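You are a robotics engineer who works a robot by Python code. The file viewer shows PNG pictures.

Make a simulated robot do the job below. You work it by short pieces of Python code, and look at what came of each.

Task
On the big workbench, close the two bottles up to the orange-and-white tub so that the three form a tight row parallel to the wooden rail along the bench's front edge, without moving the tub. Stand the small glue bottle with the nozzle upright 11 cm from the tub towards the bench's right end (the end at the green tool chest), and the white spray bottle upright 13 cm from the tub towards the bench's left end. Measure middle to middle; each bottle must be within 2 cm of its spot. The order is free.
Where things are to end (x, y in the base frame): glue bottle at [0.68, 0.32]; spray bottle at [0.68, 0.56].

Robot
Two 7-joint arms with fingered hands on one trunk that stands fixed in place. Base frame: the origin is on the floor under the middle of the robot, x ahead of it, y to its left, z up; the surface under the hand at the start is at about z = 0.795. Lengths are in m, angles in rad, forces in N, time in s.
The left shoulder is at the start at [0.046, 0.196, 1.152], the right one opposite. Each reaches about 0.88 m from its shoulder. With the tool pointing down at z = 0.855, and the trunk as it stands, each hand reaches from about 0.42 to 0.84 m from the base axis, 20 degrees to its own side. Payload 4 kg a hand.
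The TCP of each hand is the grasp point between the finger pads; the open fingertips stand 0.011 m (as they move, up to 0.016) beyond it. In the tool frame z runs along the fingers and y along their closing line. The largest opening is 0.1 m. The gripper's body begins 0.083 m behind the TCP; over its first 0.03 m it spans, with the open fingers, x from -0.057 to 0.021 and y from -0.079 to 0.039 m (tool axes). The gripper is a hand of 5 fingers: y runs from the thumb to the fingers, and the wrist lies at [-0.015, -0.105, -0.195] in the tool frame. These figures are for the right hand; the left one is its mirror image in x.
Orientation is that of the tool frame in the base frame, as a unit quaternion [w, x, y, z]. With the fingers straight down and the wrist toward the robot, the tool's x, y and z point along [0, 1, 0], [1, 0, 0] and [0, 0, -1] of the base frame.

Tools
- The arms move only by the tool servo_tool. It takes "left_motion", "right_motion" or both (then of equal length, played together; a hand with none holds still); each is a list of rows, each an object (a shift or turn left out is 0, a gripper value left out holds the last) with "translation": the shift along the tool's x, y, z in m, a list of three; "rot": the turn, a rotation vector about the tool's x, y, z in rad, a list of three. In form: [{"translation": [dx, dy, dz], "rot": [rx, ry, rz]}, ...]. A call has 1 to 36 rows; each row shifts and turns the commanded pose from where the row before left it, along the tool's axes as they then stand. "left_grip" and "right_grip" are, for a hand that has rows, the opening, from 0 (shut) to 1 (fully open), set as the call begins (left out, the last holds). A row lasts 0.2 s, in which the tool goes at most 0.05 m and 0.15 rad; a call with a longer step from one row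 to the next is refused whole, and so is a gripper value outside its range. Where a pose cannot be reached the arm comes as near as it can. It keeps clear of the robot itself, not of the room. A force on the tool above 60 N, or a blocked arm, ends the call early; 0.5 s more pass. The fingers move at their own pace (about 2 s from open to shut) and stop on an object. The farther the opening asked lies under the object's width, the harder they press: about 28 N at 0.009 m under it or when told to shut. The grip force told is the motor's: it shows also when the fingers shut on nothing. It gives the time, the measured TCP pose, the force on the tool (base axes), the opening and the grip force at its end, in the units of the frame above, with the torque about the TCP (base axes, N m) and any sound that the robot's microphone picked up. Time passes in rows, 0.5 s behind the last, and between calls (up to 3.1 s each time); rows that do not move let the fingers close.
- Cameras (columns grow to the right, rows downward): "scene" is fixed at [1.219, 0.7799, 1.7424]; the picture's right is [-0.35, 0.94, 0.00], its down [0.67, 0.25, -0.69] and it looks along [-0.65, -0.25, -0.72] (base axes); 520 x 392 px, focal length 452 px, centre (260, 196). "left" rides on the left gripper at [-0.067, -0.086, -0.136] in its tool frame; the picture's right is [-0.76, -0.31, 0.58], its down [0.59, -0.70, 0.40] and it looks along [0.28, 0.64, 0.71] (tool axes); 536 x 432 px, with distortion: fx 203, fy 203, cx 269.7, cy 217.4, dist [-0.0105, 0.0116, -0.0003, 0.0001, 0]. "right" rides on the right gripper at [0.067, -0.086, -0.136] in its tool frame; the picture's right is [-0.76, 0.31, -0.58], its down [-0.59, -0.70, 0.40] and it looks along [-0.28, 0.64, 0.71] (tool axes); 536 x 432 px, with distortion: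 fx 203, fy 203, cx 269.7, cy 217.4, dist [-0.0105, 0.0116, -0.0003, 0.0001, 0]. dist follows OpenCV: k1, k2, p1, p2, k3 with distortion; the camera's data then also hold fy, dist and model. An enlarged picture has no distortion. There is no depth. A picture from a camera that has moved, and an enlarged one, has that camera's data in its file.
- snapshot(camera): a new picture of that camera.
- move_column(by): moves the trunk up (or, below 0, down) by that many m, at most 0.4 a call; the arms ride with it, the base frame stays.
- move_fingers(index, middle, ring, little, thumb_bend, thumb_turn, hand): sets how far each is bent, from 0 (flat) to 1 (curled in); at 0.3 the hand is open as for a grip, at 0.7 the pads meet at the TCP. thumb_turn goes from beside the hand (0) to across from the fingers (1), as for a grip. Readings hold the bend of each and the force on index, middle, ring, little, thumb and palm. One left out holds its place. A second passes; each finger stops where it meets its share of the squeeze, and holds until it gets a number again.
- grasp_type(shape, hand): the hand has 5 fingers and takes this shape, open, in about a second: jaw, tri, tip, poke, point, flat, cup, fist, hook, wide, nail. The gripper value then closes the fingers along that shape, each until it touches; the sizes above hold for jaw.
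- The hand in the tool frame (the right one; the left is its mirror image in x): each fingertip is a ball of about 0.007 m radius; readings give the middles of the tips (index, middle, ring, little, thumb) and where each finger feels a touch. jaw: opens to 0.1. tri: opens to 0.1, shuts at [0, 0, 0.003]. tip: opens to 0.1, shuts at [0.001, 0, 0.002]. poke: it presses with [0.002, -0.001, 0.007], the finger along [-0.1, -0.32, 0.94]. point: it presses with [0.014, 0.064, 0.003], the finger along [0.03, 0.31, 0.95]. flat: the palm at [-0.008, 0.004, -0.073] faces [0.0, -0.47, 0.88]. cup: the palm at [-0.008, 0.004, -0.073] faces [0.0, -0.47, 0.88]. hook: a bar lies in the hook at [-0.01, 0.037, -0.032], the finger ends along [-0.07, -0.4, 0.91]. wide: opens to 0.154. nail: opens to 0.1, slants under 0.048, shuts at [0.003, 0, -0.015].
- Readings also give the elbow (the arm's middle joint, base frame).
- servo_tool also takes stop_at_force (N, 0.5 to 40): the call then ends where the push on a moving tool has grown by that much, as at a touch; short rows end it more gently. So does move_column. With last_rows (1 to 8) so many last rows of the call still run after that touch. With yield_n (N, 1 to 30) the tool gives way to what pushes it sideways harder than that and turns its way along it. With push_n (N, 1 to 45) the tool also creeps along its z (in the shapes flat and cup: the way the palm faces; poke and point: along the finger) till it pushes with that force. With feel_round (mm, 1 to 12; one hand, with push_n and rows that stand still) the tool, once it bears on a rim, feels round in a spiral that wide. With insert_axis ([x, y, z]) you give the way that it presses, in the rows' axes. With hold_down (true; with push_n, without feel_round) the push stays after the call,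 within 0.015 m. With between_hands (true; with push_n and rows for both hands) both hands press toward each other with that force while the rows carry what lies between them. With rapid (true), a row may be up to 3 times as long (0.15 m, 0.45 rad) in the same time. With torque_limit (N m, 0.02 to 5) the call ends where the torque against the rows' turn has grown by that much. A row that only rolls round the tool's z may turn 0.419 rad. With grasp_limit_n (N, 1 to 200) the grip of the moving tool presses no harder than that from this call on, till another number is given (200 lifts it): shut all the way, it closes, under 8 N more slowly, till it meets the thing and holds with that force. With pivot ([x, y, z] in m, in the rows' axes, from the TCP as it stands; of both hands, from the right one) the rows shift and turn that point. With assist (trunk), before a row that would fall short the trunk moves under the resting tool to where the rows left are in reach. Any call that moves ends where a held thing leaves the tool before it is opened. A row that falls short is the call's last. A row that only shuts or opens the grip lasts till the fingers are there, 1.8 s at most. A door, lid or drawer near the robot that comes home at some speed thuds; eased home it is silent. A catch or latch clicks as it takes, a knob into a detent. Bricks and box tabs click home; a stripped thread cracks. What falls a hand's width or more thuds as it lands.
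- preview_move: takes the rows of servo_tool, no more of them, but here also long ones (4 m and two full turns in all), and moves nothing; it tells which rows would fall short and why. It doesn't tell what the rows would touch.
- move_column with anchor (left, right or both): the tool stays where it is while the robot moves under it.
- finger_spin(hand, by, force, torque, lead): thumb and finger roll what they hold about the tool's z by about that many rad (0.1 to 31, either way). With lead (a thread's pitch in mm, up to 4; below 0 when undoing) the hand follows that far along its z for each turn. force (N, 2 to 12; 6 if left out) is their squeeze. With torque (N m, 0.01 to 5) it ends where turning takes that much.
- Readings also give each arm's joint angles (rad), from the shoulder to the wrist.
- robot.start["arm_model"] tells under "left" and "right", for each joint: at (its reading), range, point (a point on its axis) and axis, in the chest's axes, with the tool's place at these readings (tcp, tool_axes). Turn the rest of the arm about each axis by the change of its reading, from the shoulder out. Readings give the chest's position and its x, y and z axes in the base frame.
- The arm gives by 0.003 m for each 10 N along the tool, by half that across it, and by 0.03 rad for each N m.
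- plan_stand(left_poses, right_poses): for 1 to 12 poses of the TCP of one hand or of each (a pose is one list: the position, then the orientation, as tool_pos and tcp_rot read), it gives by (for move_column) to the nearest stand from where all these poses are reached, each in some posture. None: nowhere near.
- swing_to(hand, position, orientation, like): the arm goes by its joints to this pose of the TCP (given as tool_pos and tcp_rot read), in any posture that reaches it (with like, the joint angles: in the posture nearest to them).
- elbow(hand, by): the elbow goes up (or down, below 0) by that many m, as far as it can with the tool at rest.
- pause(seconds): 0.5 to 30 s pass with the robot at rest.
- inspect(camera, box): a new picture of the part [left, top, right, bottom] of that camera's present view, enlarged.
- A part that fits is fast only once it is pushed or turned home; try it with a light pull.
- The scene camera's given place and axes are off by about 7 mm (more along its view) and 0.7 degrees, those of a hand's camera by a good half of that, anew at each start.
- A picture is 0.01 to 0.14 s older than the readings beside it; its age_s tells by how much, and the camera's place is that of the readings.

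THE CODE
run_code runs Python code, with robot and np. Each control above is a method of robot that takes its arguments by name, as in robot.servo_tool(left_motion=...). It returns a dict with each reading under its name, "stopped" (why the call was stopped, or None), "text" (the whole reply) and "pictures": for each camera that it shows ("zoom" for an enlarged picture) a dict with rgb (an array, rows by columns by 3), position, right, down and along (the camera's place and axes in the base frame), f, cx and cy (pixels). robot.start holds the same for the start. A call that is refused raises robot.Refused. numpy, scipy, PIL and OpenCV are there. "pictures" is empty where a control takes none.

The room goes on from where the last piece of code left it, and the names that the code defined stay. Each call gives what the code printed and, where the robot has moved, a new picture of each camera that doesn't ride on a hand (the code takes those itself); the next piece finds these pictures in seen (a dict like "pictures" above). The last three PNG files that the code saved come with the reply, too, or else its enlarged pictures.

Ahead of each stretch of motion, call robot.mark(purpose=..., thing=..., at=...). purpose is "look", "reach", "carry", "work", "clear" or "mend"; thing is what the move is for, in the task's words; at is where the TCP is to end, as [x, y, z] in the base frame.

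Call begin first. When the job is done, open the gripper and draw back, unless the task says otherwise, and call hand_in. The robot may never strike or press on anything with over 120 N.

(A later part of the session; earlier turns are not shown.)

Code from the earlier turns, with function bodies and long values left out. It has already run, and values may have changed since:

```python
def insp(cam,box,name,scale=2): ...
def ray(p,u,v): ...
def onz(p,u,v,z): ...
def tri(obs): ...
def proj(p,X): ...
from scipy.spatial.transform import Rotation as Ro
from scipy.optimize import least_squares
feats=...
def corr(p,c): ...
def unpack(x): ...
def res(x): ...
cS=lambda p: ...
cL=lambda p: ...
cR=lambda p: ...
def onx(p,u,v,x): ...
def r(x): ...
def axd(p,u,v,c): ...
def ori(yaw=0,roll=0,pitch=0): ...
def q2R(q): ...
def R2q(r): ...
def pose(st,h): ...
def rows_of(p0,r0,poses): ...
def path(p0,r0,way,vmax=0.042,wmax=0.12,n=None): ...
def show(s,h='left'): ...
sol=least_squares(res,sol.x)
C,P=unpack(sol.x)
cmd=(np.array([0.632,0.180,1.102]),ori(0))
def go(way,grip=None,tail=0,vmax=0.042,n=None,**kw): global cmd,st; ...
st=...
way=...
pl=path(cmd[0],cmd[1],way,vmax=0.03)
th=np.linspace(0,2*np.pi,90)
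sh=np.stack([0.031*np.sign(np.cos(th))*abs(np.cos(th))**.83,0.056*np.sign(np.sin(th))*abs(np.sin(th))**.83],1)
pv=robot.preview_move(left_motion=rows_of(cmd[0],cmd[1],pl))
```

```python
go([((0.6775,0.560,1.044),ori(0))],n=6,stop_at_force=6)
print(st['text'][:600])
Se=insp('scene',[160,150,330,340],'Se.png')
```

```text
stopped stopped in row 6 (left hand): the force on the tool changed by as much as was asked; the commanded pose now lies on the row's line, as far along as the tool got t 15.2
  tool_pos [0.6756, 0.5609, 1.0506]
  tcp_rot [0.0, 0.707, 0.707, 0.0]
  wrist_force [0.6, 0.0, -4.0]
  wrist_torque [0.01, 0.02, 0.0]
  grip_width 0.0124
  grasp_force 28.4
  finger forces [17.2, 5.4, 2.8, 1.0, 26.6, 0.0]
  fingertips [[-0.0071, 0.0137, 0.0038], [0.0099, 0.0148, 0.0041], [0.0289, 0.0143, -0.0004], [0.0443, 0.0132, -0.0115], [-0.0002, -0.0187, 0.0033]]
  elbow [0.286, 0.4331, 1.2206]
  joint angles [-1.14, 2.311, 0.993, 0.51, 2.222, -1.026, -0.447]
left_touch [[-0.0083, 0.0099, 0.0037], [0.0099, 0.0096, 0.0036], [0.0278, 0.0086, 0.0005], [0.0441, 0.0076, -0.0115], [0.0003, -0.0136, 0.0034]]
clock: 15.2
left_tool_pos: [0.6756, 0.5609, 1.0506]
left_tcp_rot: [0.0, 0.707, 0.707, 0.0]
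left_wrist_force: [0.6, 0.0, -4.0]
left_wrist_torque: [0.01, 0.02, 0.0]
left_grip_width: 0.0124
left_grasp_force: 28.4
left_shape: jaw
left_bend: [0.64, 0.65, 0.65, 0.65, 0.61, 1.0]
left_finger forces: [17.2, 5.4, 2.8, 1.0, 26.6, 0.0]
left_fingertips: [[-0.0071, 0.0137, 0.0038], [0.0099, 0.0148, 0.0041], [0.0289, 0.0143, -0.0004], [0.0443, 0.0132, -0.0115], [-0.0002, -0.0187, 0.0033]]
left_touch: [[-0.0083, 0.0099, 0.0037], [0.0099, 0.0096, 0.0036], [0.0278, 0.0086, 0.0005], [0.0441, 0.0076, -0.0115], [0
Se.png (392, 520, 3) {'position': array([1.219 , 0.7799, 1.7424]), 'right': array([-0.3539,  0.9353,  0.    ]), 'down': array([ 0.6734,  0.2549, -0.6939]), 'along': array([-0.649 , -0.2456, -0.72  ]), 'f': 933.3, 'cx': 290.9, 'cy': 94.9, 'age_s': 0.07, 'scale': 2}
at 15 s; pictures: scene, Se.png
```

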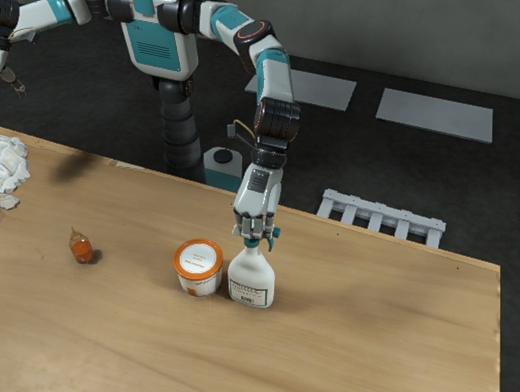

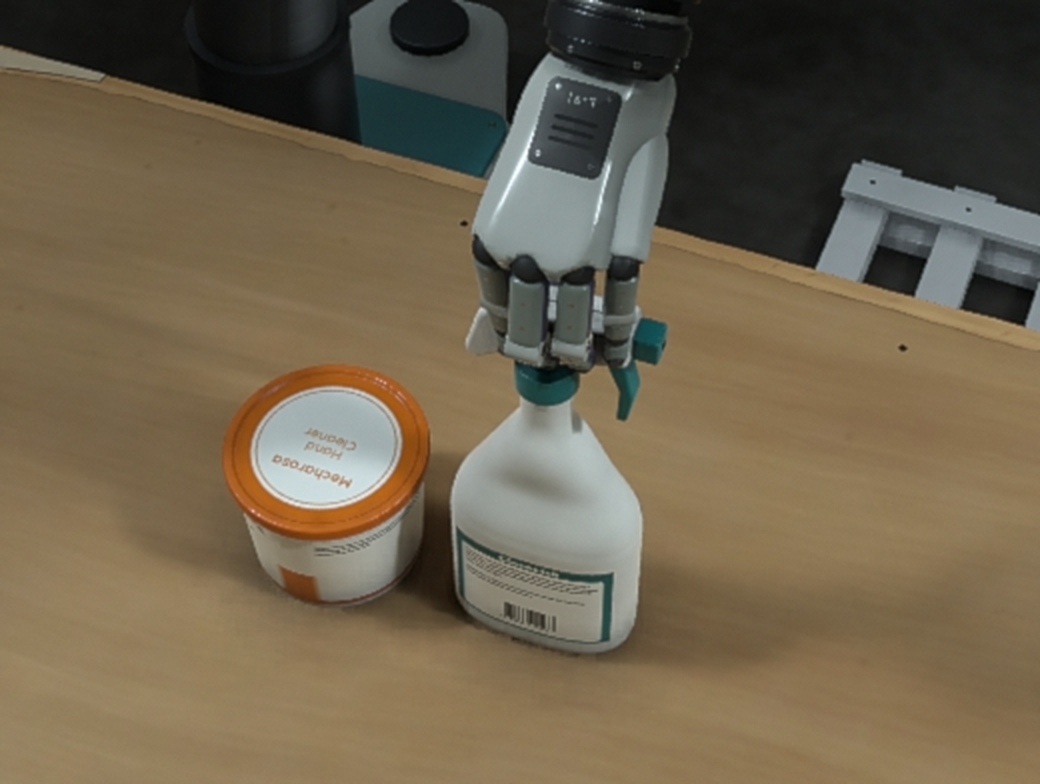

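```python
pts=np.array([onz(cS(Se),u,v,0.799)[:2] for u,v in [(458,598),(470,615),(520,637),(570,651),(600,652),(625,642),(636,620)]]);print(pts.round(3).tolist())
f=least_squares(lambda x:r([x[0],x[1],0.0296,0.0541,x[2]]),[0.676,0.56,0.1]);print(f.x.round(4))
cmd=(np.array([0.6765,0.5605,1.050]),ori(0))
G=np.array([0.7176,0.1223])
off=ori(-30).apply([0.002,0,0])[:2]
way1=[((0.675,0.548,1.085),ori(0)),((0.672,0.50,1.10),ori(0))]
way2=[((0.69,0.30,1.06),ori(-18)),((*(G-off+[0,0.02]),0.985),ori(-30)),((*(G-off),0.945),ori(-30))]
pl=path(cmd[0],cmd[1],way1+way2);print(len(pl));print(np.array([p for p,_ in pl]).round(3))
print(robot.preview_move(left_motion=rows_of(cmd[0],cmd[1],pl+[((*(G-off),0.853),ori(-30)),((0.70,0.2,0.88),ori(-30)),((0.676,0.32,0.87),ori(-35)),((0.676,0.32,0.85),ori(-35))]))['text'])
```

```text
[[0.69, 0.514], [0.698, 0.525], [0.701, 0.558], [0.699, 0.587], [0.694, 0.604], [0.683, 0.615], [0.667, 0.616]]
[0.6725 0.5622 0.0288]
15
[[0.676 0.559 1.06 ]
 [0.675 0.55  1.083]
 [0.672 0.515 1.098]
 [0.673 0.474 1.099]
 [0.675 0.434 1.094]
 [0.679 0.393 1.085]
 [0.684 0.353 1.075]
 [0.688 0.313 1.064]
 [0.694 0.274 1.052]
 [0.701 0.233 1.039]
 [0.709 0.194 1.022]
 [0.715 0.159 1.002]
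 [0.717 0.134 0.976]
 [0.717 0.124 0.953]
 [0.717 0.121 0.945]]
left hand would fall short: row 12, 13, 14, 15, 16, 17, 19 (row 12: joint 1, 2 at its end (1 is at the shoulder); short by 0.011 m and 0.017 rad; another posture of the arm reaches the last pose; with assist the robot looks for a place from which the rows are in reach)
left fingertips at the last pose, as now bent (base frame): [[0.683, 0.305, 0.846], [0.694, 0.32, 0.847], [0.704, 0.335, 0.85], [0.712, 0.348, 0.861], [0.661, 0.331, 0.847]]
at 15 s; pictures: scene
```

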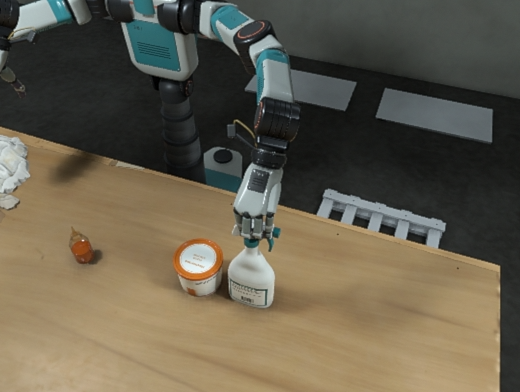

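```python
def side(psi,phi): return Ro.from_euler('z',psi,degrees=True)*Ro.from_euler('y',-phi,degrees=True)*ori(-90)
print(side(0,60).as_matrix().T.round(2))
p1,r1=pose(st,'right')
T=np.array([0.676,0.320])
for psi0,psi1,phi in [(60,70,60),(50,65,60),(60,70,70),(60,70,50),(45,55,60)]:
    h0=np.array([np.cos(np.radians(psi0)),np.sin(np.radians(psi0))])
    pl=path(p1,r1,[((*(G-0.08*h0),0.885),side(psi0,phi))])
    pl+=[((*G,0.845),side(psi0,phi)),((*G,0.87),side(psi0,phi)),((*(G+T)/2,0.875),side((psi0+psi1)/2,phi)),((*T,0.86),side(psi1,phi)),((*T,0.843),side(psi1,phi))]
    pv=robot.preview_move(right_motion=rows_of(p1,r1,pl));print(psi0,psi1,phi,len(pl),pv['text'])
    print(robot.plan_stand(right_poses=[list(map(float,list(p)+R2q(r_))) for p,r_ in pl[-5:]])['text'])
```

```text
[[ 0.5   0.    0.87]
 [ 0.   -1.    0.  ]
 [ 0.87  0.   -0.5 ]]
60 70 60 17 every row is in reach
right fingertips at the last pose, as now bent (base frame): [[0.728, 0.304, 0.85], [0.728, 0.299, 0.833], [0.724, 0.288, 0.82], [0.712, 0.265, 0.818], [0.622, 0.343, 0.843]]
by: -0.3
50 65 60 18 every row is in reach
right fingertips at the last pose, as now bent (base frame): [[0.727, 0.3, 0.85], [0.726, 0.295, 0.833], [0.721, 0.284, 0.821], [0.707, 0.262, 0.818], [0.624, 0.347, 0.843]]
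by: -0.3
60 70 70 18 every row is in reach
right fingertips at the last pose, as now bent (base frame): [[0.728, 0.303, 0.85], [0.729, 0.301, 0.833], [0.726, 0.292, 0.818], [0.713, 0.27, 0.811], [0.622, 0.343, 0.843]]
by: -0.3
60 70 50 16 every row is in reach
right fingertips at the last pose, as now bent (base frame): [[0.728, 0.305, 0.85], [0.728, 0.297, 0.834], [0.723, 0.284, 0.824], [0.71, 0.261, 0.826], [0.622, 0.342, 0.843]]
by: -0.3
45 55 60 18 right hand would fall short: row 17, 18 (row 17: joint 2 at its end (1 is at the shoulder); short by 0.01 m and 0.0 rad; the last pose is in reach with the trunk moved by -0.1 m; with assist the robot looks for a place from which the rows are in reach)
right fingertips at the last pose, as now bent (base frame): [[0.722, 0.292, 0.85], [0.721, 0.286, 0.833], [0.714, 0.277, 0.821], [0.696, 0.258, 0.818], [0.629, 0.356, 0.844]]
by: -0.3
at 15 s; pictures: scene
```

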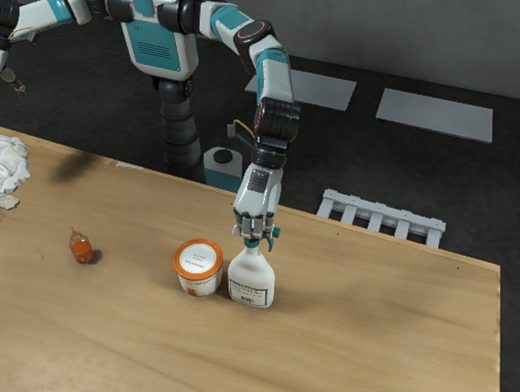

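```python
for psi0,psi1,phi in [(55,70,60),(55,75,60),(55,80,60),(55,70,68),(55,78,68)]:
    h0=np.array([np.cos(np.radians(psi0)),np.sin(np.radians(psi0))])
    pl=path(p1,r1,[((*(G-0.08*h0),0.885),side(psi0,phi))])
    pl+=path(*pl[-1],[((*G,0.845),side(psi0,phi))],n=3)
    pl+=path(*pl[-1],[((G[0]-0.003,G[1]+0.015,0.87),side(psi0,phi)),((*T,0.86),side(psi1,phi))])
    n0=len(pl)
    pl+=[((T[0],T[1]+d,0.843),side(psi1,phi)) for d in (0,0.01,0.02,0.03,0.04)]
    pv=robot.preview_move(right_motion=rows_of(p1,r1,pl));print(psi0,psi1,phi,n0,pv['text'].split('\n')[0])
```

```text
55 70 60 23 right hand would fall short: row 26, 27, 28 (row 26: joint 2 at its end (1 is at the shoulder); short by 0.009 m and 0.0 rad; the last pose is in reach with the trunk moved by -0.15 m; with assist the robot looks for a place from which the rows are in reach)
55 75 60 23 right hand would fall short: row 26, 27, 28 (row 26: joint 2 at its end (1 is at the shoulder); short by 0.006 m and 0.0 rad; the last pose is in reach with the trunk moved by -0.15 m; with assist the robot looks for a place from which the rows are in reach)
55 80 60 23 right hand would fall short: row 26, 27, 28 (row 26: joint 2 at its end (1 is at the shoulder); short by 0.007 m and 0.0 rad; the last pose is in reach with the trunk moved by -0.15 m; with assist the robot looks for a place from which the rows are in reach)
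55 70 68 24 right hand would fall short: row 27, 28, 29 (row 27: joint 2 at its end (1 is at the shoulder); short by 0.008 m and 0.0 rad; the last pose is in reach with the trunk moved by -0.15 m; with assist the robot looks for a place from which the rows are in reach)
55 78 68 24 right hand would fall short: row 27, 28, 29 (row 27: joint 2 at its end (1 is at the shoulder); short by 0.008 m and 0.0 rad; the last pose is in reach with the trunk moved by -0.15 m; with assist the robot looks for a place from which the rows are in reach)
at 15 s; pictures: scene
```

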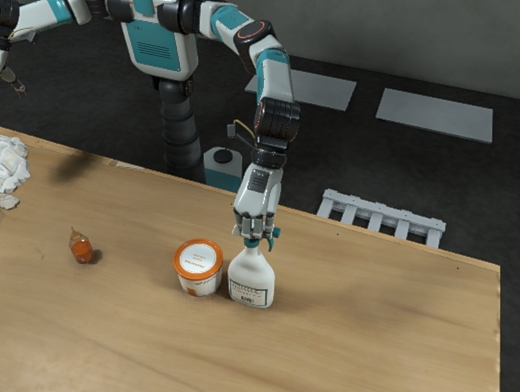

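```python
cmd=pose(st,'left')
way=[((0.672,0.560,1.090),ori(0)),((0.635,0.555,1.112),ori(0)),((0.52,0.53,1.13),ori(0))]
pl=path(cmd[0],cmd[1],way,vmax=0.035);print(np.array([p for p,_ in pl]).round(3))
pv=robot.preview_move(left_motion=rows_of(cmd[0],cmd[1],pl));print(pv['text'])
if 'every row is in reach' in pv['text']:
    robot.mark(purpose='clear',thing='spray bottle',at=[0.52,0.53,1.13])
    st=robot.servo_tool(left_motion=[{}],left_grip=0.7);show(st)
    if st['stopped'] is None and max(st['left_finger forces'])<0.6:
        go(way,vmax=0.035,grip=1.0)
    Sf=insp('scene',[160,150,330,340],'Sf.png')
```

```text
[[0.675 0.561 1.059]
 [0.674 0.56  1.082]
 [0.654 0.558 1.105]
 [0.619 0.552 1.116]
 [0.585 0.546 1.124]
 [0.55  0.538 1.129]
 [0.528 0.532 1.13 ]
 [0.52  0.53  1.13 ]]
every row is in reach
left fingertips at the last pose, as now bent (base frame): [[0.535, 0.521, 1.125], [0.535, 0.539, 1.126], [0.535, 0.557, 1.129], [0.534, 0.573, 1.14], [0.502, 0.529, 1.126]]
stopped None t 17.9
  tool_pos [0.6773, 0.5603, 1.0491]
  tcp_rot [0.0, 0.707, 0.707, 0.0]
  wrist_force [1.0, 0.6, 0.9]
  wrist_torque [-0.02, 0.01, 0.01]
  grip_width 0.0712
  grasp_force 0.1
  finger forces [0.0, 0.0, 0.0, 0.0, 0.1, 0.1]
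  fingertips [[-0.0052, 0.0426, 0.0033], [0.0109, 0.0422, 0.0032], [0.0275, 0.0424, 0.0004], [0.0431, 0.0433, -0.0161], [0.0008, -0.0418, 0.002]]
  elbow [0.2868, 0.4283, 1.2193]
  joint angles [-1.145, 2.313, 0.995, 0.506, 2.224, -1.023, -0.449]
stopped None t 19.9
  tool_pos [0.5222, 0.5293, 1.1283]
  tcp_rot [0.001, 0.707, 0.707, 0.001]
  wrist_force [-0.2, 0.3, -0.6]
  wrist_torque [0.0, -0.02, -0.02]
  grip_width 0.0986
  grasp_force 0.0
  finger forces [0.0, 0.0, 0.0, 0.1, 0.0, 0.1]
  fingertips [[-0.006, 0.0558, 0.0], [0.0109, 0.057, 0.0039], [0.0284, 0.0572, -0.0003], [0.043, 0.0537, -0.021], [0.0, -0.0578, 0.0036]]
  elbow [0.1127, 0.5239, 1.2302]
  joint angles [-0.412, 1.808, 0.775, 1.438, 1.726, -1.208, 0.037]
Sf.png (392, 520, 3) {'position': array([1.219 , 0.7799, 1.7424]), 'right': array([-0.3539,  0.9353,  0.    ]), 'down': array([ 0.6734,  0.2549, -0.6939]), 'along': array([-0.649 , -0.2456, -0.72  ]), 'f': 933.3, 'cx': 290.9, 'cy': 94.9, 'age_s': 0.113, 'scale': 2}
at 20 s; pictures: scene, Sf.png
```

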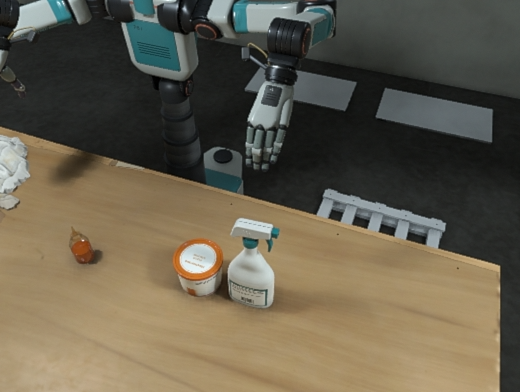

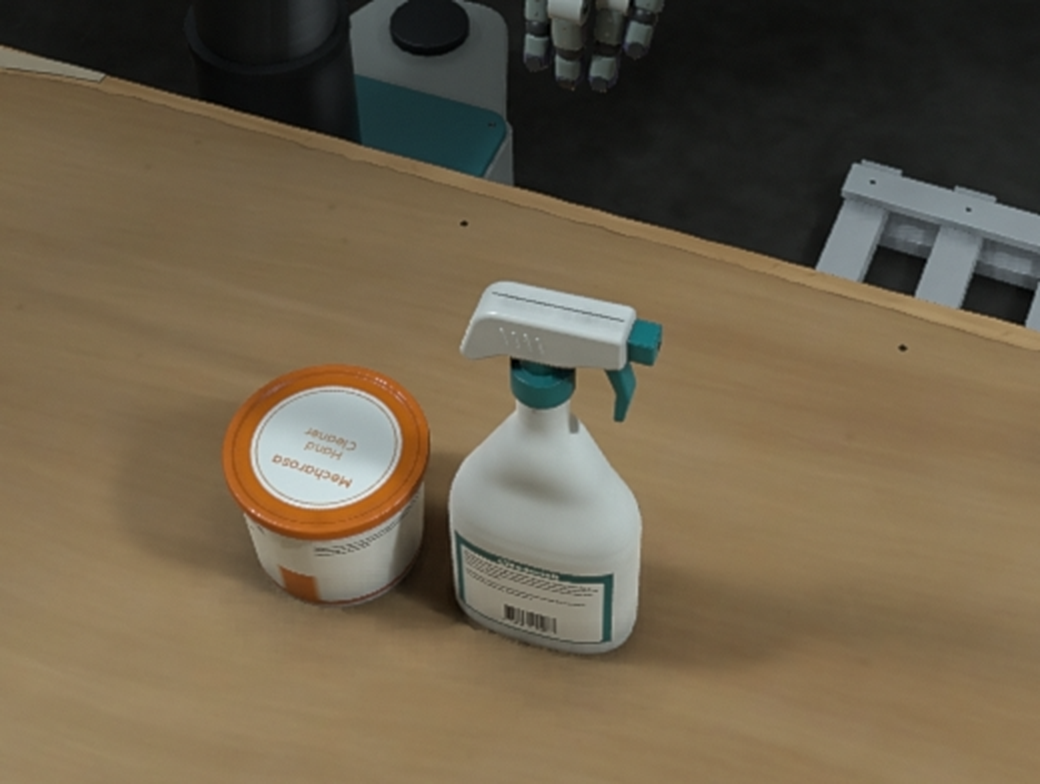

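```python
psi0,psi1,phi=55,74,60
h0=np.array([np.cos(np.radians(psi0)),np.sin(np.radians(psi0))])
rc=pose(st,'right')
def gor(way,grip=None,tail=0,vmax=0.042,n=None,**kw):
    global rc,st
    pl=path(rc[0],rc[1],way,vmax=vmax,n=n); pl+=[pl[-1]]*tail
    a=dict(right_motion=rows_of(rc[0],rc[1],pl),**kw)
    if grip is not None: a['right_grip']=grip
    st=robot.servo_tool(**a)
    rc=pl[-1] if st['stopped'] is None else pose(st,'right')
    show(st,'right'); return st
way=[((*(G-0.062*h0),0.875),side(psi0,phi))]
pv=robot.preview_move(right_motion=rows_of(rc[0],rc[1],path(rc[0],rc[1],way)));print(pv['text'])
if 'every row is in reach' in pv['text']:
    robot.mark(purpose='reach',thing='glue bottle',at=[0.719,0.124,0.845])
    gor(way,grip=0.85)
    Rg=insp('right',[120,120,400,380],'Rg.png')
    Sg=insp('scene',[0,160,150,290],'Sg.png')
    print(proj(cR(Rg),[P['gt'],P['gn'],P['gl'],[*G,0.795]]).round(0))
```

```text
every row is in reach
right fingertips at the last pose, as now bent (base frame): [[0.728, 0.042, 0.881], [0.727, 0.037, 0.864], [0.72, 0.027, 0.851], [0.702, 0.008, 0.849], [0.635, 0.107, 0.874]]
stopped None t 23.4
  tool_pos [0.6819, 0.0709, 0.8762]
  tcp_rot [-0.229, 0.768, 0.4, 0.445]
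  wrist_force [-0.6, -0.8, -0.2]
  wrist_torque [0.03, 0.01, -0.03]
  grip_width 0.0798
  grasp_force 0.1
  finger forces [0.1, 0.0, 0.0, 0.0, 0.0, 0.1]
  fingertips [[0.0054, 0.0496, 0.0025], [-0.0108, 0.0504, 0.0041], [-0.0273, 0.0505, 0.0006], [-0.0428, 0.0483, -0.0175], [0.0, -0.0497, 0.0035]]
  elbow [0.281, -0.2461, 0.9102]
  joint angles [0.806, 0.215, -0.911, 1.52, -0.098, -0.916, 2.082]
Rg.png (434, 536, 3) {'position': array([0.5623, 0.0536, 1.0026]), 'right': array([-0.2531, -0.8958, -0.3654]), 'down': array([-0.5436,  0.4442, -0.7122]), 'along': array([ 0.8003,  0.0183, -0.5994]), 'f': 338.0, 'cx': 284.1, 'cy': 162.3, 'age_s': 0.021, 'scale': 2}
Sg.png (392, 520, 3) {'position': array([1.219 , 0.7799, 1.7424]), 'right': array([-0.3539,  0.9353,  0.    ]), 'down': array([ 0.6734,  0.2549, -0.6939]), 'along': array([-0.649 , -0.2456, -0.72  ]), 'f': 1364.1, 'cx': 784.0, 'cy': 108.6, 'age_s': 0.077, 'scale': 2}
[[299. 354.]
 [362. 425.]
 [449. 523.]
 [500. 582.]]
at 23 s; pictures: scene, Rg.png, Sg.png
```

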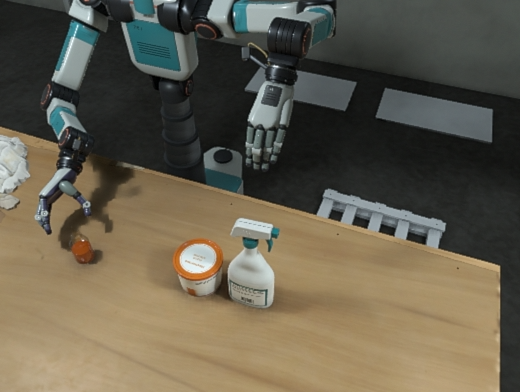

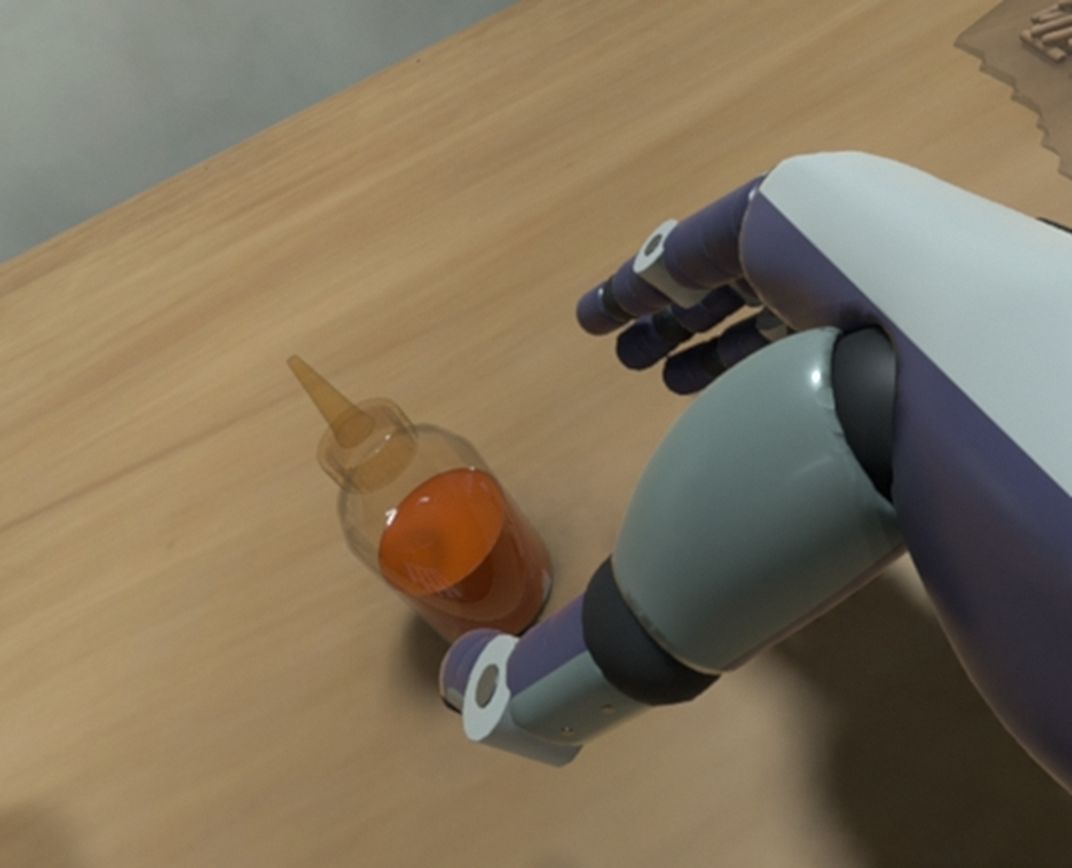

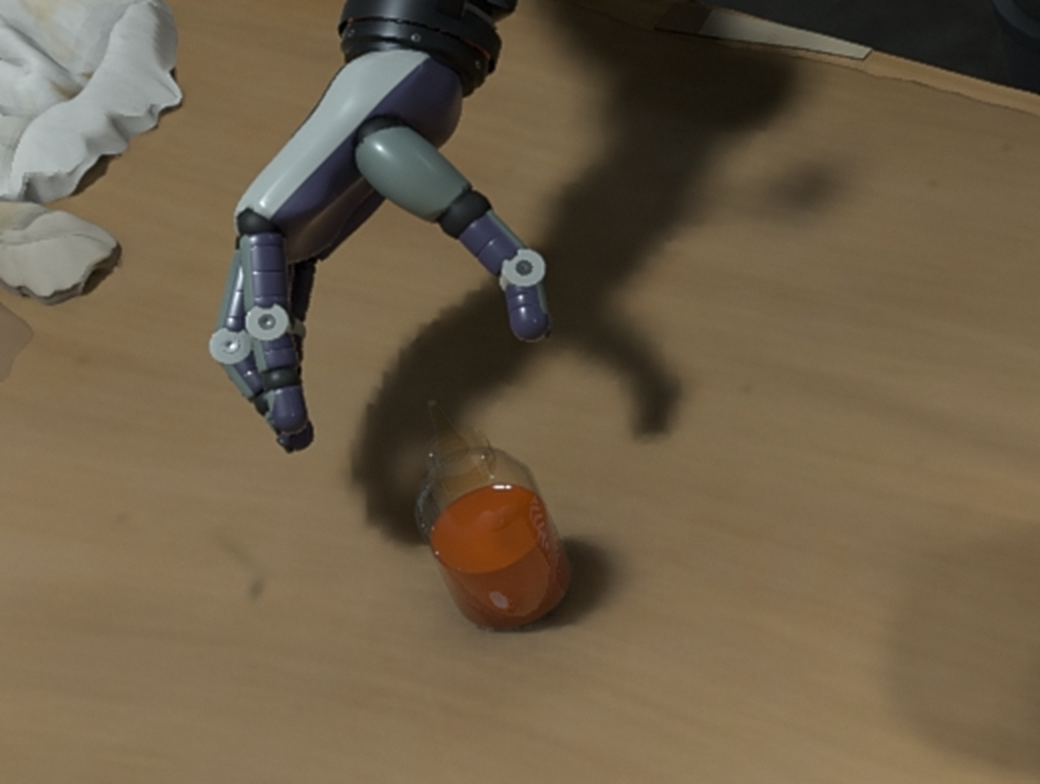

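```python
Rg['cam']='R'
feats['gt'].append((Rg,293,359));feats['gn'].append((Rg,354,430));feats['gl'].append((Rg,441,531))
sol=least_squares(res,sol.x);C,P=unpack(sol.x)
print(sol.cost,{k:v.round(4) for k,v in C.items()})
for n in ('gt','gn','gl','tubc'): print(n,P[n].round(4))
G=P['gl'][:2].copy()
gor([((*(G+0.002*h0),0.845),side(psi0,phi))],vmax=0.022)
if st['stopped'] is None and max(st['right_finger forces'])<0.6:
    st=robot.servo_tool(right_motion=[{}],right_grip=0.0,grasp_limit_n=9);show(st,'right')
Rh=insp('right',[120,120,400,380],'Rh.png')
Sh=insp('scene',[0,160,150,290],'Sh.png')
```

```text
10.10387928369092 {'S': array([-0.0005, -0.0006,  0.0006,  0.004 ,  0.0108, -0.0033]), 'L': array([-0.0025,  0.0008,  0.0017,  0.    ,  0.0032,  0.003 ]), 'R': array([-0.0006, -0.0005,  0.0052,  0.0031,  0.0005, -0.0022])}
gt [0.7188 0.1243 0.9161]
gn [0.7189 0.1243 0.887 ]
gl [0.7187 0.1242 0.8351]
tubc [0.6754 0.4315 0.8839]
stopped None t 25.0
  tool_pos [0.7195, 0.1258, 0.8441]
  tcp_rot [-0.229, 0.768, 0.4, 0.445]
  wrist_force [1.3, 1.0, 1.2]
  wrist_torque [-0.01, 0.0, -0.01]
  grip_width 0.0798
  grasp_force 0.0
  finger forces [0.0, 0.0, 0.0, 0.0, 0.0, 0.0]
  fingertips [[0.0054, 0.0496, 0.0025], [-0.0108, 0.0504, 0.0041], [-0.0273, 0.0505, 0.0006], [-0.0428, 0.0483, -0.0175], [0.0, -0.0497, 0.0035]]
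  elbow [0.3026, -0.1788, 0.919]
  joint angles [0.878, 0.021, -0.934, 1.166, -0.195, -0.764, 2.149]
stopped None t 27.5
  tool_pos [0.7193, 0.1255, 0.8442]
  tcp_rot [-0.229, 0.768, 0.4, 0.445]
  wrist_force [-0.5, -0.6, 0.2]
  wrist_torque [-0.02, -0.01, 0.0]
  grip_width 0.0425
  grasp_force 8.7
  finger forces [3.5, 3.5, 1.5, 0.1, 7.8, 0.0]
  fingertips [[0.0064, 0.0237, 0.004], [-0.0113, 0.0251, 0.004], [-0.0268, 0.0226, 0.0004], [-0.0421, 0.0521, -0.02], [-0.0003, -0.0313, 0.0025]]
  elbow [0.3026, -0.1788, 0.919]
  joint angles [0.878, 0.023, -0.934, 1.168, -0.197, -0.764, 2.149]
right_touch [[0.0054, 0.0198, -0.0012], [-0.0108, 0.0206, 0.0051], [-0.026, 0.0177, 0.003], None, [0.0001, -0.027, 0.0028]]
Rh.png (434, 536, 3) {'position': array([0.6   , 0.1069, 0.9696]), 'right': array([-0.2521, -0.8961, -0.3653]), 'down': array([-0.5439,  0.4434, -0.7124]), 'along': array([ 0.8005,  0.0191, -0.5991]), 'f': 338.0, 'cx': 284.1, 'cy': 162.3, 'age_s': 0.013, 'scale': 2}
Sh.png (392, 520, 3) {'position': array([1.219 , 0.7799, 1.7424]), 'right': array([-0.3539,  0.9353,  0.    ]), 'down': array([ 0.6734,  0.2549, -0.6939]), 'along': array([-0.649 , -0.2456, -0.72  ]), 'f': 1364.1, 'cx': 784.0, 'cy': 108.6, 'age_s': 0.102, 'scale': 2}
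at 28 s; pictures: scene, Rh.png, Sh.png
```

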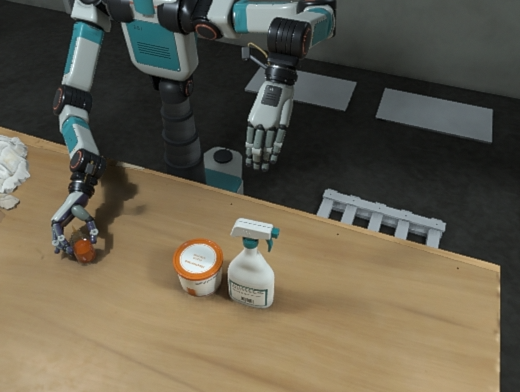

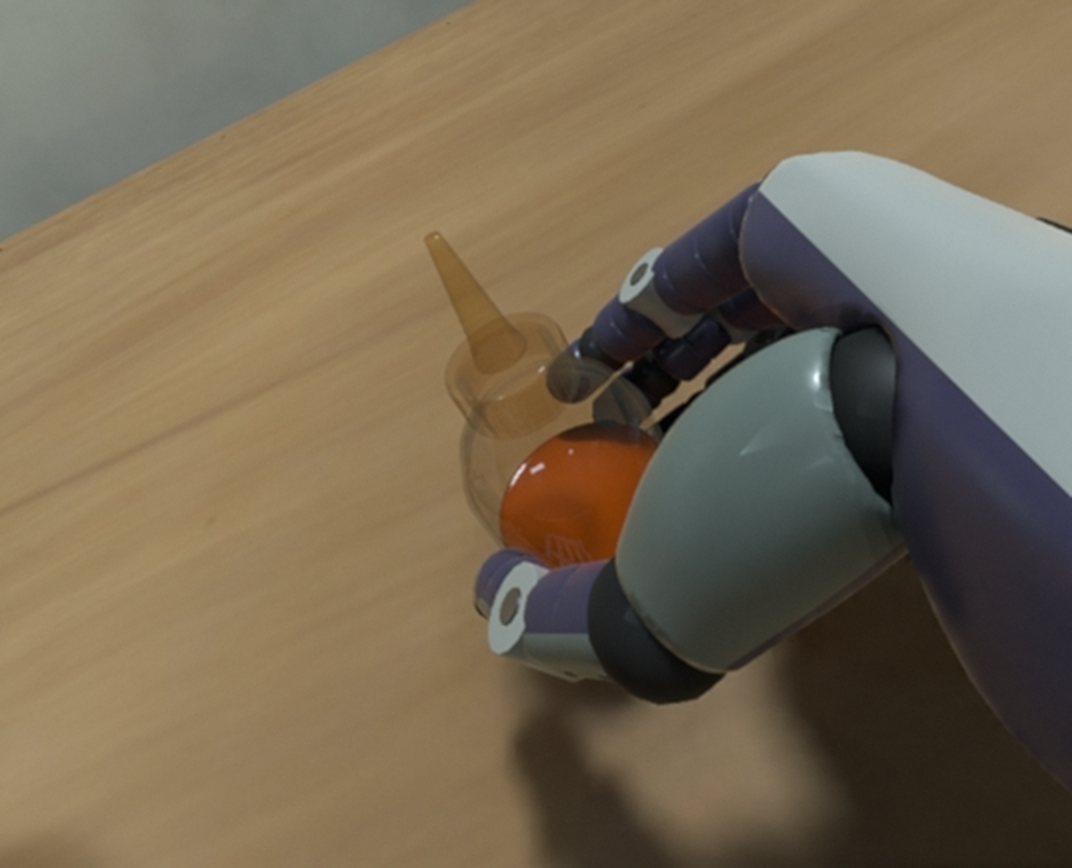

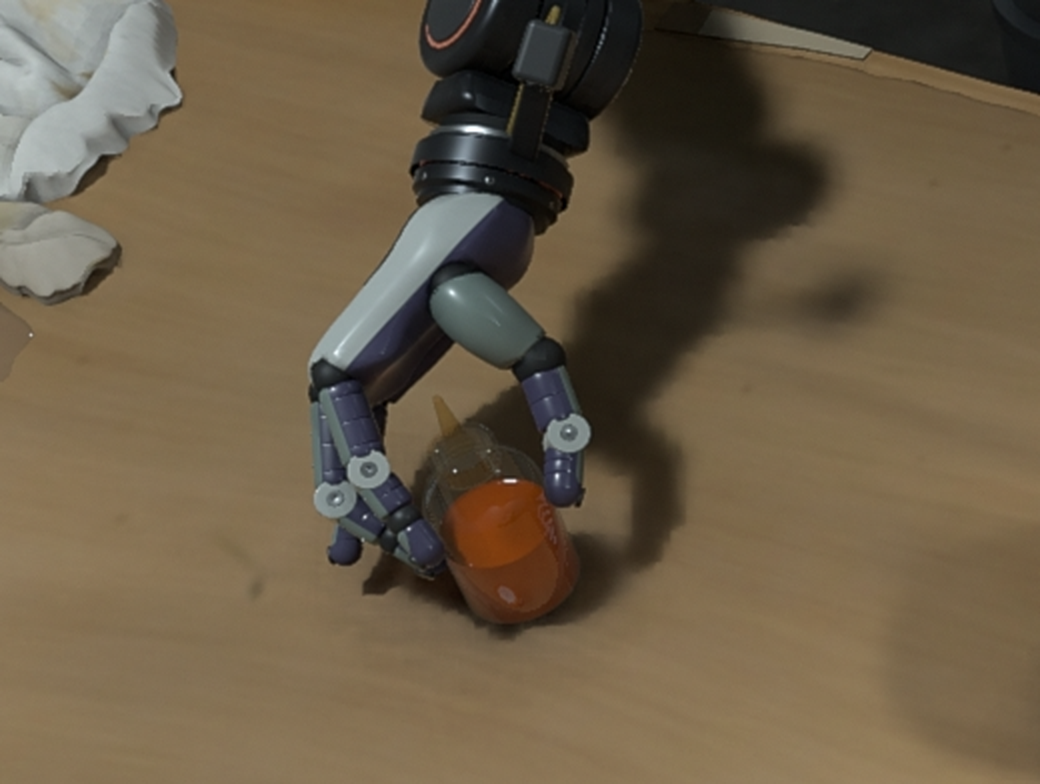

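```python
gt,e=tri([(cR(Rh),433,237),(cS(Sh),438,398)]);gl,e2=tri([(cR(Rh),497,345),(cS(Sh),457,445)]);print(gt,e,gl,e2)
pr_,rr_=pose(st,'right')
offt=rr_.inv().apply([gt[0]-pr_[0],gt[1]-pr_[1],0]);print(offt)
T=np.array([0.678,0.320])
Tt=T-side(psi1,phi).apply(offt)[:2];print(Tt)
way=[((0.718,0.132,0.866),side(psi0+1,phi)),((0.700,0.225,0.877),side(65,phi)),((Tt[0]+0.002,Tt[1]-0.012,0.866),side(psi1-1,phi)),((*Tt,0.854),side(psi1,phi))]
pl=path(rc[0],rc[1],way,vmax=0.028)
pv=robot.preview_move(right_motion=rows_of(rc[0],rc[1],pl+[((*Tt,0.841),side(psi1,phi))]));print(len(pl),pv['text'])
if 'every row is in reach' in pv['text']:
    robot.mark(purpose='carry',thing='glue bottle',at=[float(Tt[0]),float(Tt[1]),0.844])
    gor(way,vmax=0.028)
    Ri=insp('right',[120,120,400,380],'Ri.png')
    Si=insp('scene',[90,170,290,330],'Si.png')
```

```text
[0.7155 0.1241 0.9154] [0.0001, 0.0001] [0.7164 0.1244 0.8875] [0.0002, 0.0002]
[-0.00165446 -0.00230296 -0.00289122]
[0.68113192 0.32256728]
11 every row is in reach
right fingertips at the last pose, as now bent (base frame): [[0.705, 0.322, 0.845], [0.704, 0.314, 0.831], [0.699, 0.303, 0.819], [0.721, 0.271, 0.815], [0.65, 0.334, 0.841]]
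stopped None t 30.2
  tool_pos [0.6802, 0.3217, 0.854]
  tcp_rot [-0.301, 0.691, 0.521, 0.4]
  wrist_force [0.7, -0.4, -0.7]
  wrist_torque [0.03, 0.01, 0.0]
  grip_width 0.042
  grasp_force 8.5
  finger forces [3.5, 3.8, 0.9, 0.1, 8.4, 0.1]
  fingertips [[0.0064, 0.0237, 0.004], [-0.0113, 0.0251, 0.004], [-0.0273, 0.0222, 0.001], [-0.0421, 0.0521, -0.02], [-0.0008, -0.0315, 0.0028]]
  elbow [0.3272, -0.053, 1.018]
  joint angles [1.199, -0.342, -1.435, 0.585, 0.108, -0.407, 2.332]
right_touch [[0.0046, 0.0205, -0.0005], [-0.0113, 0.0199, 0.0045], [-0.0266, 0.0179, 0.0022], None, [-0.0011, -0.0278, 0.0033]]
Ri.png (434, 536, 3) {'position': array([0.5748, 0.2661, 0.9817]), 'right': array([ 0.0547, -0.9281, -0.3682]), 'down': array([-0.6618,  0.2424, -0.7094]), 'along': array([ 0.7477,  0.2825, -0.601 ]), 'f': 338.0, 'cx': 284.1, 'cy': 162.3, 'age_s': 0.019, 'scale': 2}
Si.png (392, 520, 3) {'position': array([1.219 , 0.7799, 1.7424]), 'right': array([-0.3539,  0.9353,  0.    ]), 'down': array([ 0.6734,  0.2549, -0.6939]), 'along': array([-0.649 , -0.2456, -0.72  ]), 'f': 1108.3, 'cx': 431.5, 'cy': 63.7, 'age_s': 0.074, 'scale': 2}
at 30 s; pictures: scene, Ri.png, Si.png
```

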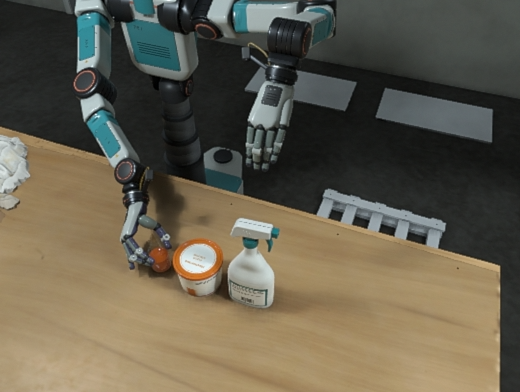

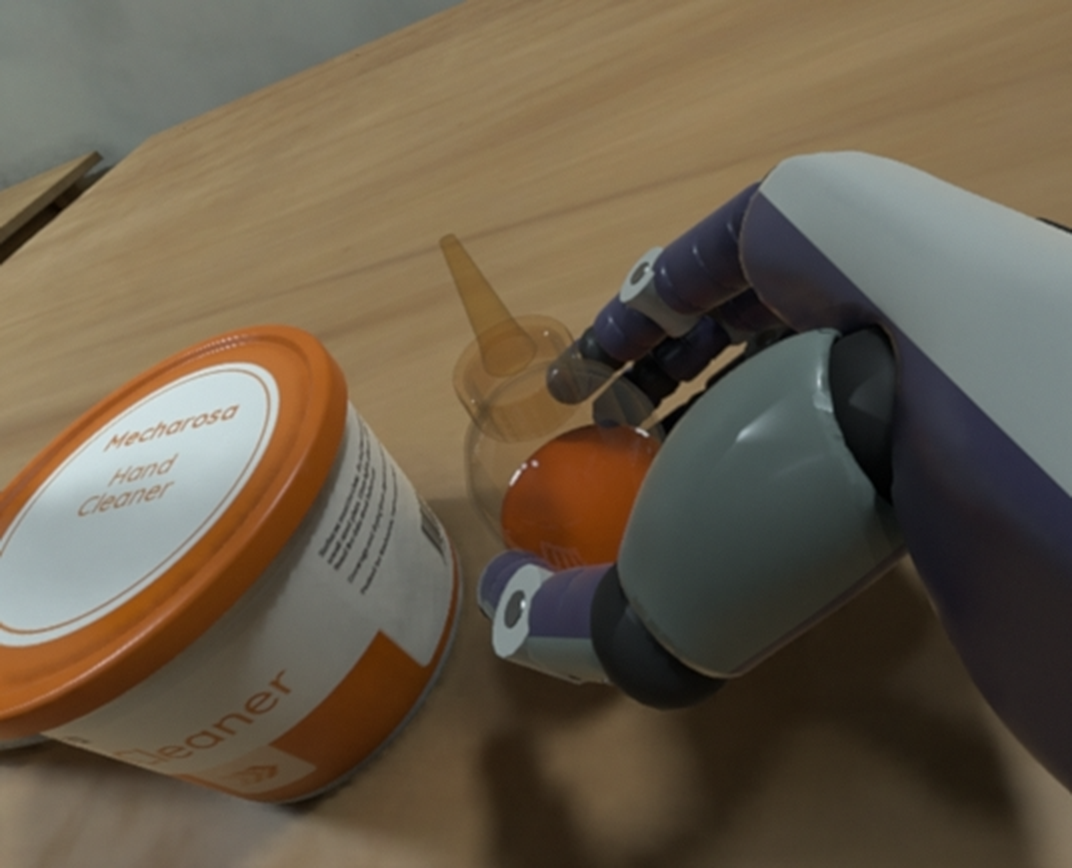

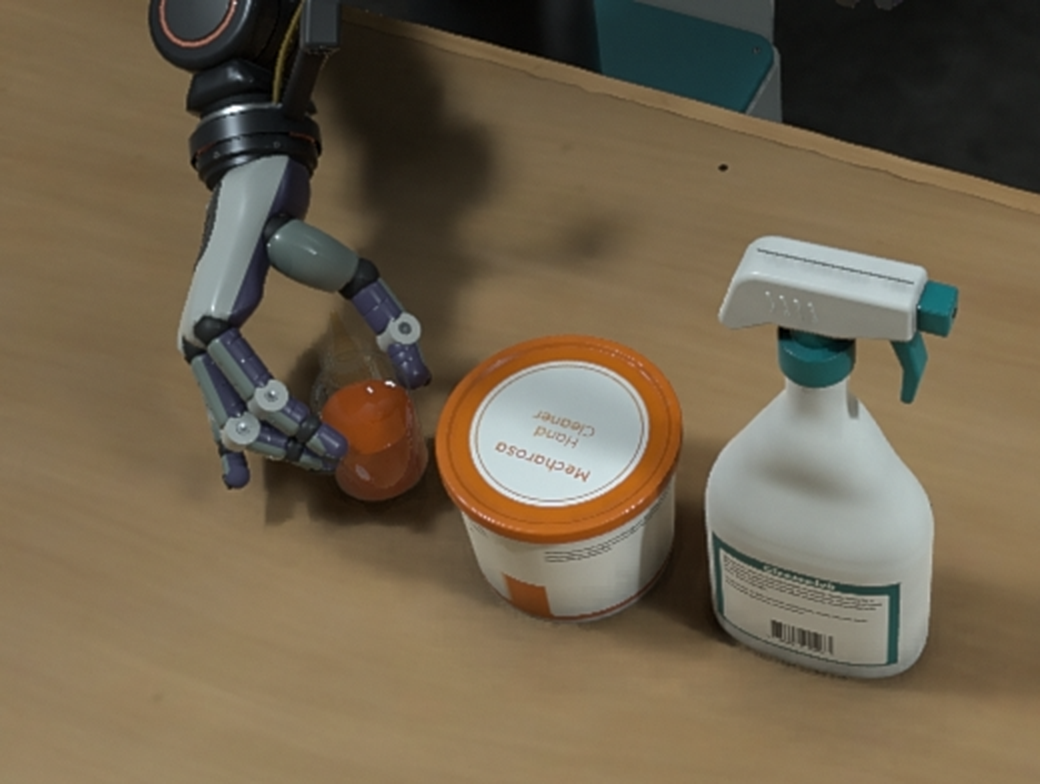

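```python
gor([((*Tt,0.842),side(psi1,phi))],n=5,stop_at_force=3.5)
Rj=insp('right',[120,120,400,380],'Rj.png')
Sj=insp('scene',[110,200,230,300],'Sj.png')
```

```text
stopped stopped in row 5 (right hand): the force on the tool changed by as much as was asked; the commanded pose now lies on the row's line, as far along as the tool got t 31.9
  tool_pos [0.6794, 0.3216, 0.8457]
  tcp_rot [-0.301, 0.691, 0.522, 0.399]
  wrist_force [0.3, 1.2, 0.0]
  wrist_torque [0.01, -0.04, -0.02]
  grip_width 0.042
  grasp_force 9.8
  finger forces [3.8, 3.5, 1.0, 0.0, 8.4, 0.0]
  fingertips [[0.0064, 0.0237, 0.004], [-0.0113, 0.0251, 0.004], [-0.0273, 0.0222, 0.001], [-0.0421, 0.0521, -0.02], [-0.0003, -0.0318, 0.0032]]
  elbow [0.322, -0.0452, 1.0135]
  joint angles [1.185, -0.365, -1.426, 0.532, 0.079, -0.375, 2.34]
right_touch [[0.0051, 0.02, -0.001], [-0.0111, 0.0206, 0.0048], [-0.0267, 0.0174, 0.0032], None, [-0.0001, -0.0273, 0.0038]]
Rj.png (434, 536, 3) {'position': array([0.5738, 0.2649, 0.9714]), 'right': array([ 0.0549, -0.9278, -0.3691]), 'down': array([-0.662 ,  0.2429, -0.7091]), 'along': array([ 0.7475,  0.2832, -0.6008]), 'f': 338.0, 'cx': 284.1, 'cy': 162.3, 'age_s': 0.022, 'scale': 2}
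Sj.png (392, 520, 3) {'position': array([1.219 , 0.7799, 1.7424]), 'right': array([-0.3539,  0.9353,  0.    ]), 'down': array([ 0.6734,  0.2549, -0.6939]), 'along': array([-0.649 , -0.2456, -0.72  ]), 'f': 1773.3, 'cx': 612.8, 'cy': -15.7, 'age_s': 0.111, 'scale': 2}
at 32 s; pictures: scene, Rj.png, Sj.png
```

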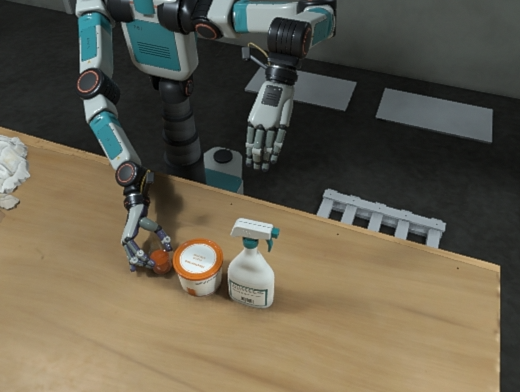

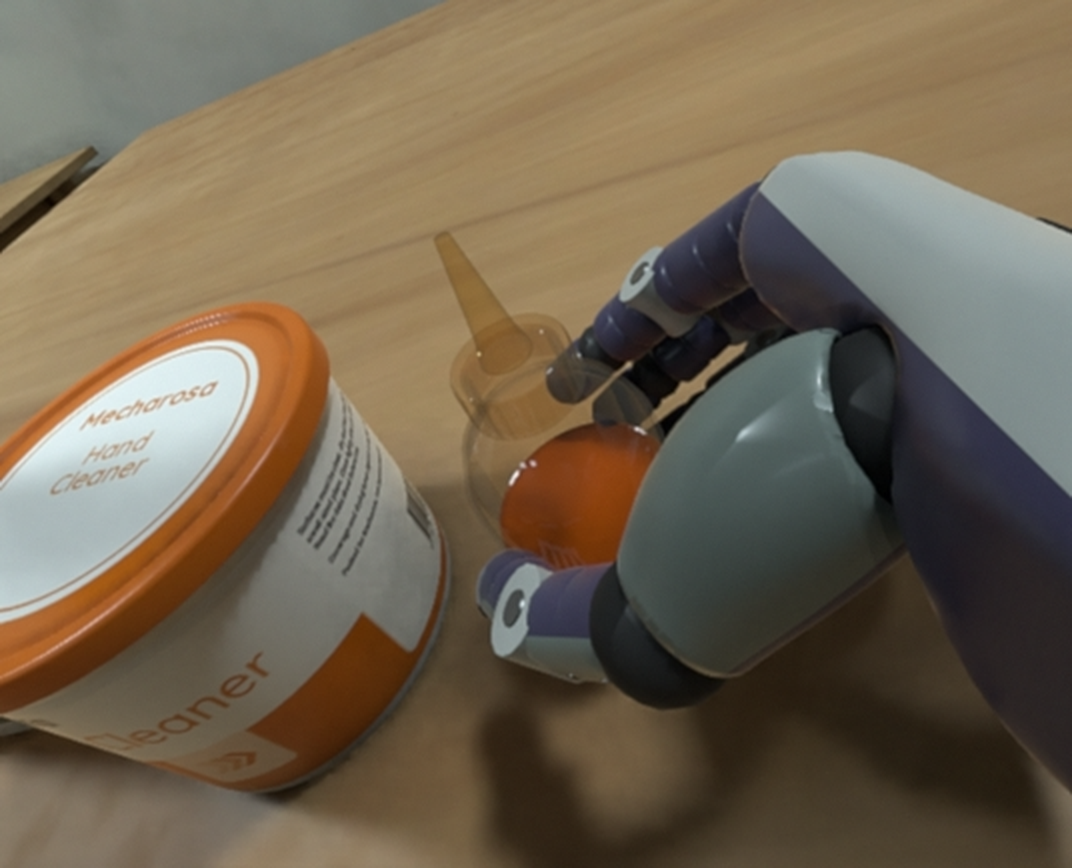

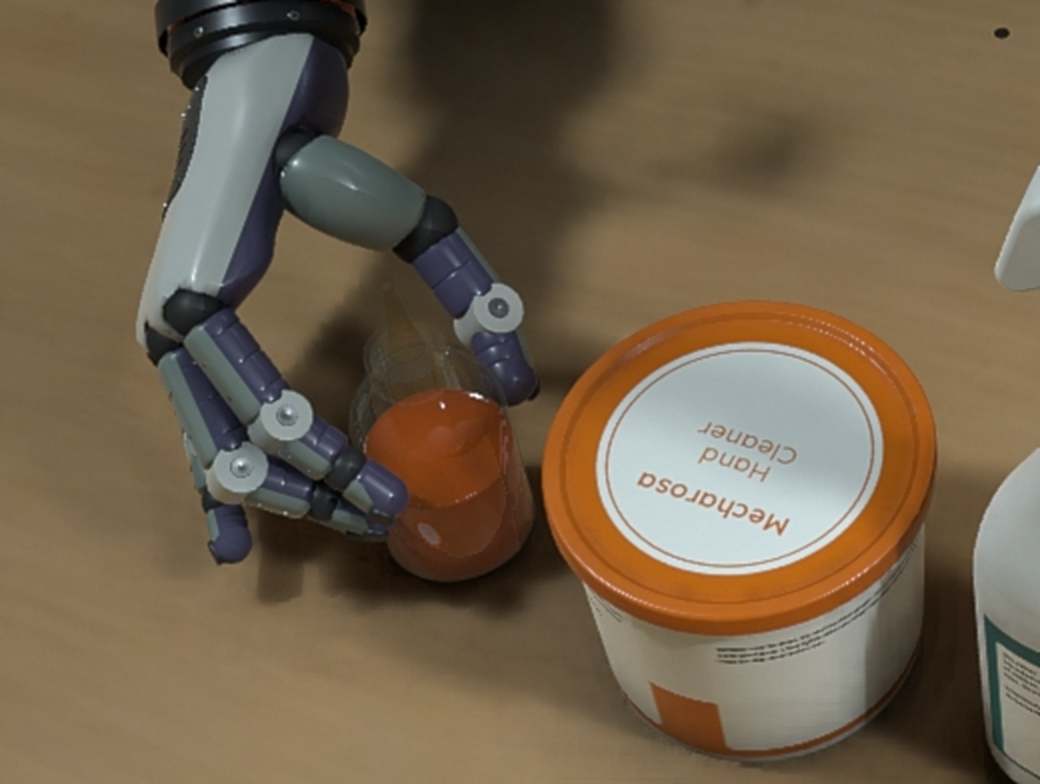

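```python
h1=np.array([np.cos(np.radians(psi1)),np.sin(np.radians(psi1))])
way=[((*(rc[0][:2]-0.065*h1),0.872),side(psi1,phi)),((0.62,0.15,0.94),side(66,55)),((0.57,0.04,1.01),side(60,50))]
pv=robot.preview_move(right_motion=rows_of(rc[0],rc[1],path(rc[0],rc[1],way,vmax=0.036)));print(pv['text'])
if 'every row is in reach' in pv['text']:
    robot.mark(purpose='clear',thing='glue bottle',at=[0.57,0.04,1.01])
    st=robot.servo_tool(right_motion=[{}],right_grip=0.88);show(st,'right')
    if st['stopped'] is None and max(st['right_finger forces'])<0.6:
        gor(way,vmax=0.036,grip=1.0)
    Sk=insp('scene',[125,200,295,320],'Sk.png')
    Lk=insp('left',[270,110,500,330],'Lk.png')
    Rk=insp('right',[0,100,260,400],'Rk.png')
```

```text
every row is in reach
right fingertips at the last pose, as now bent (base frame): [[0.595, 0.035, 1.011], [0.59, 0.025, 0.998], [0.582, 0.014, 0.987], [0.595, -0.023, 0.989], [0.544, 0.059, 1.007]]
stopped None t 33.7
  tool_pos [0.6794, 0.3205, 0.8452]
  tcp_rot [-0.301, 0.691, 0.522, 0.399]
  wrist_force [0.1, 0.3, 0.4]
  wrist_torque [-0.02, 0.04, -0.01]
  grip_width 0.0889
  grasp_force 0.1
  finger forces [0.1, 0.1, 0.0, 0.0, 0.0, 0.1]
  fingertips [[0.0061, 0.0495, 0.0021], [-0.011, 0.0507, 0.0044], [-0.0285, 0.0517, 0.0006], [-0.0429, 0.054, -0.0209], [-0.0003, -0.0522, 0.0026]]
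  elbow [0.322, -0.0452, 1.0135]
  joint angles [1.183, -0.363, -1.426, 0.536, 0.073, -0.377, 2.344]
stopped None t 36.6
  tool_pos [0.5701, 0.0414, 1.0095]
  tcp_rot [-0.213, 0.784, 0.454, 0.367]
  wrist_force [0.7, -0.6, -0.5]
  wrist_torque [-0.02, 0.0, 0.01]
  grip_width 0.0997
  grasp_force 0.1
  finger forces [0.0, 0.0, 0.0, 0.0, 0.0, 0.0]
  fingertips [[0.0063, 0.0547, 0.0004], [-0.0114, 0.0574, 0.0036], [-0.0284, 0.0579, 0.0014], [-0.0429, 0.054, -0.0209], [-0.0005, -0.0575, 0.0029]]
  elbow [0.3398, -0.3529, 1.0716]
  joint angles [1.368, 0.56, -1.339, 2.089, 0.429, -1.365, 2.33]
Sk.png (392, 520, 3) {'position': array([1.219 , 0.7799, 1.7424]), 'right': array([-0.3539,  0.9353,  0.    ]), 'down': array([ 0.6734,  0.2549, -0.6939]), 'along': array([-0.649 , -0.2456, -0.72  ]), 'f': 1383.7, 'cx': 412.9, 'cy': 0.2, 'age_s': 0.104, 'scale': 2}
Lk.png (434, 536, 3) {'position': array([0.4369, 0.4631, 1.2651]), 'right': array([-0.3081, -0.757 , -0.5762]), 'down': array([-0.7024,  0.5895, -0.3988]), 'along': array([ 0.6416,  0.2819, -0.7134]), 'f': 399.6, 'cx': 42.3, 'cy': 211.6, 'age_s': 0.017, 'scale': 2}
Rk.png (434, 536, 3) {'position': array([0.4635, 0.0313, 1.1473]), 'right': array([-0.1967, -0.9568, -0.2142]), 'down': array([-0.6443,  0.2908, -0.7074]), 'along': array([ 0.7391, -0.0011, -0.6736]), 'f': 293.1, 'cx': 387.5, 'cy': 169.7, 'age_s': 0.015, 'scale': 2}
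at 37 s; pictures: scene, Sk.png, Lk.png, Rk.png
```

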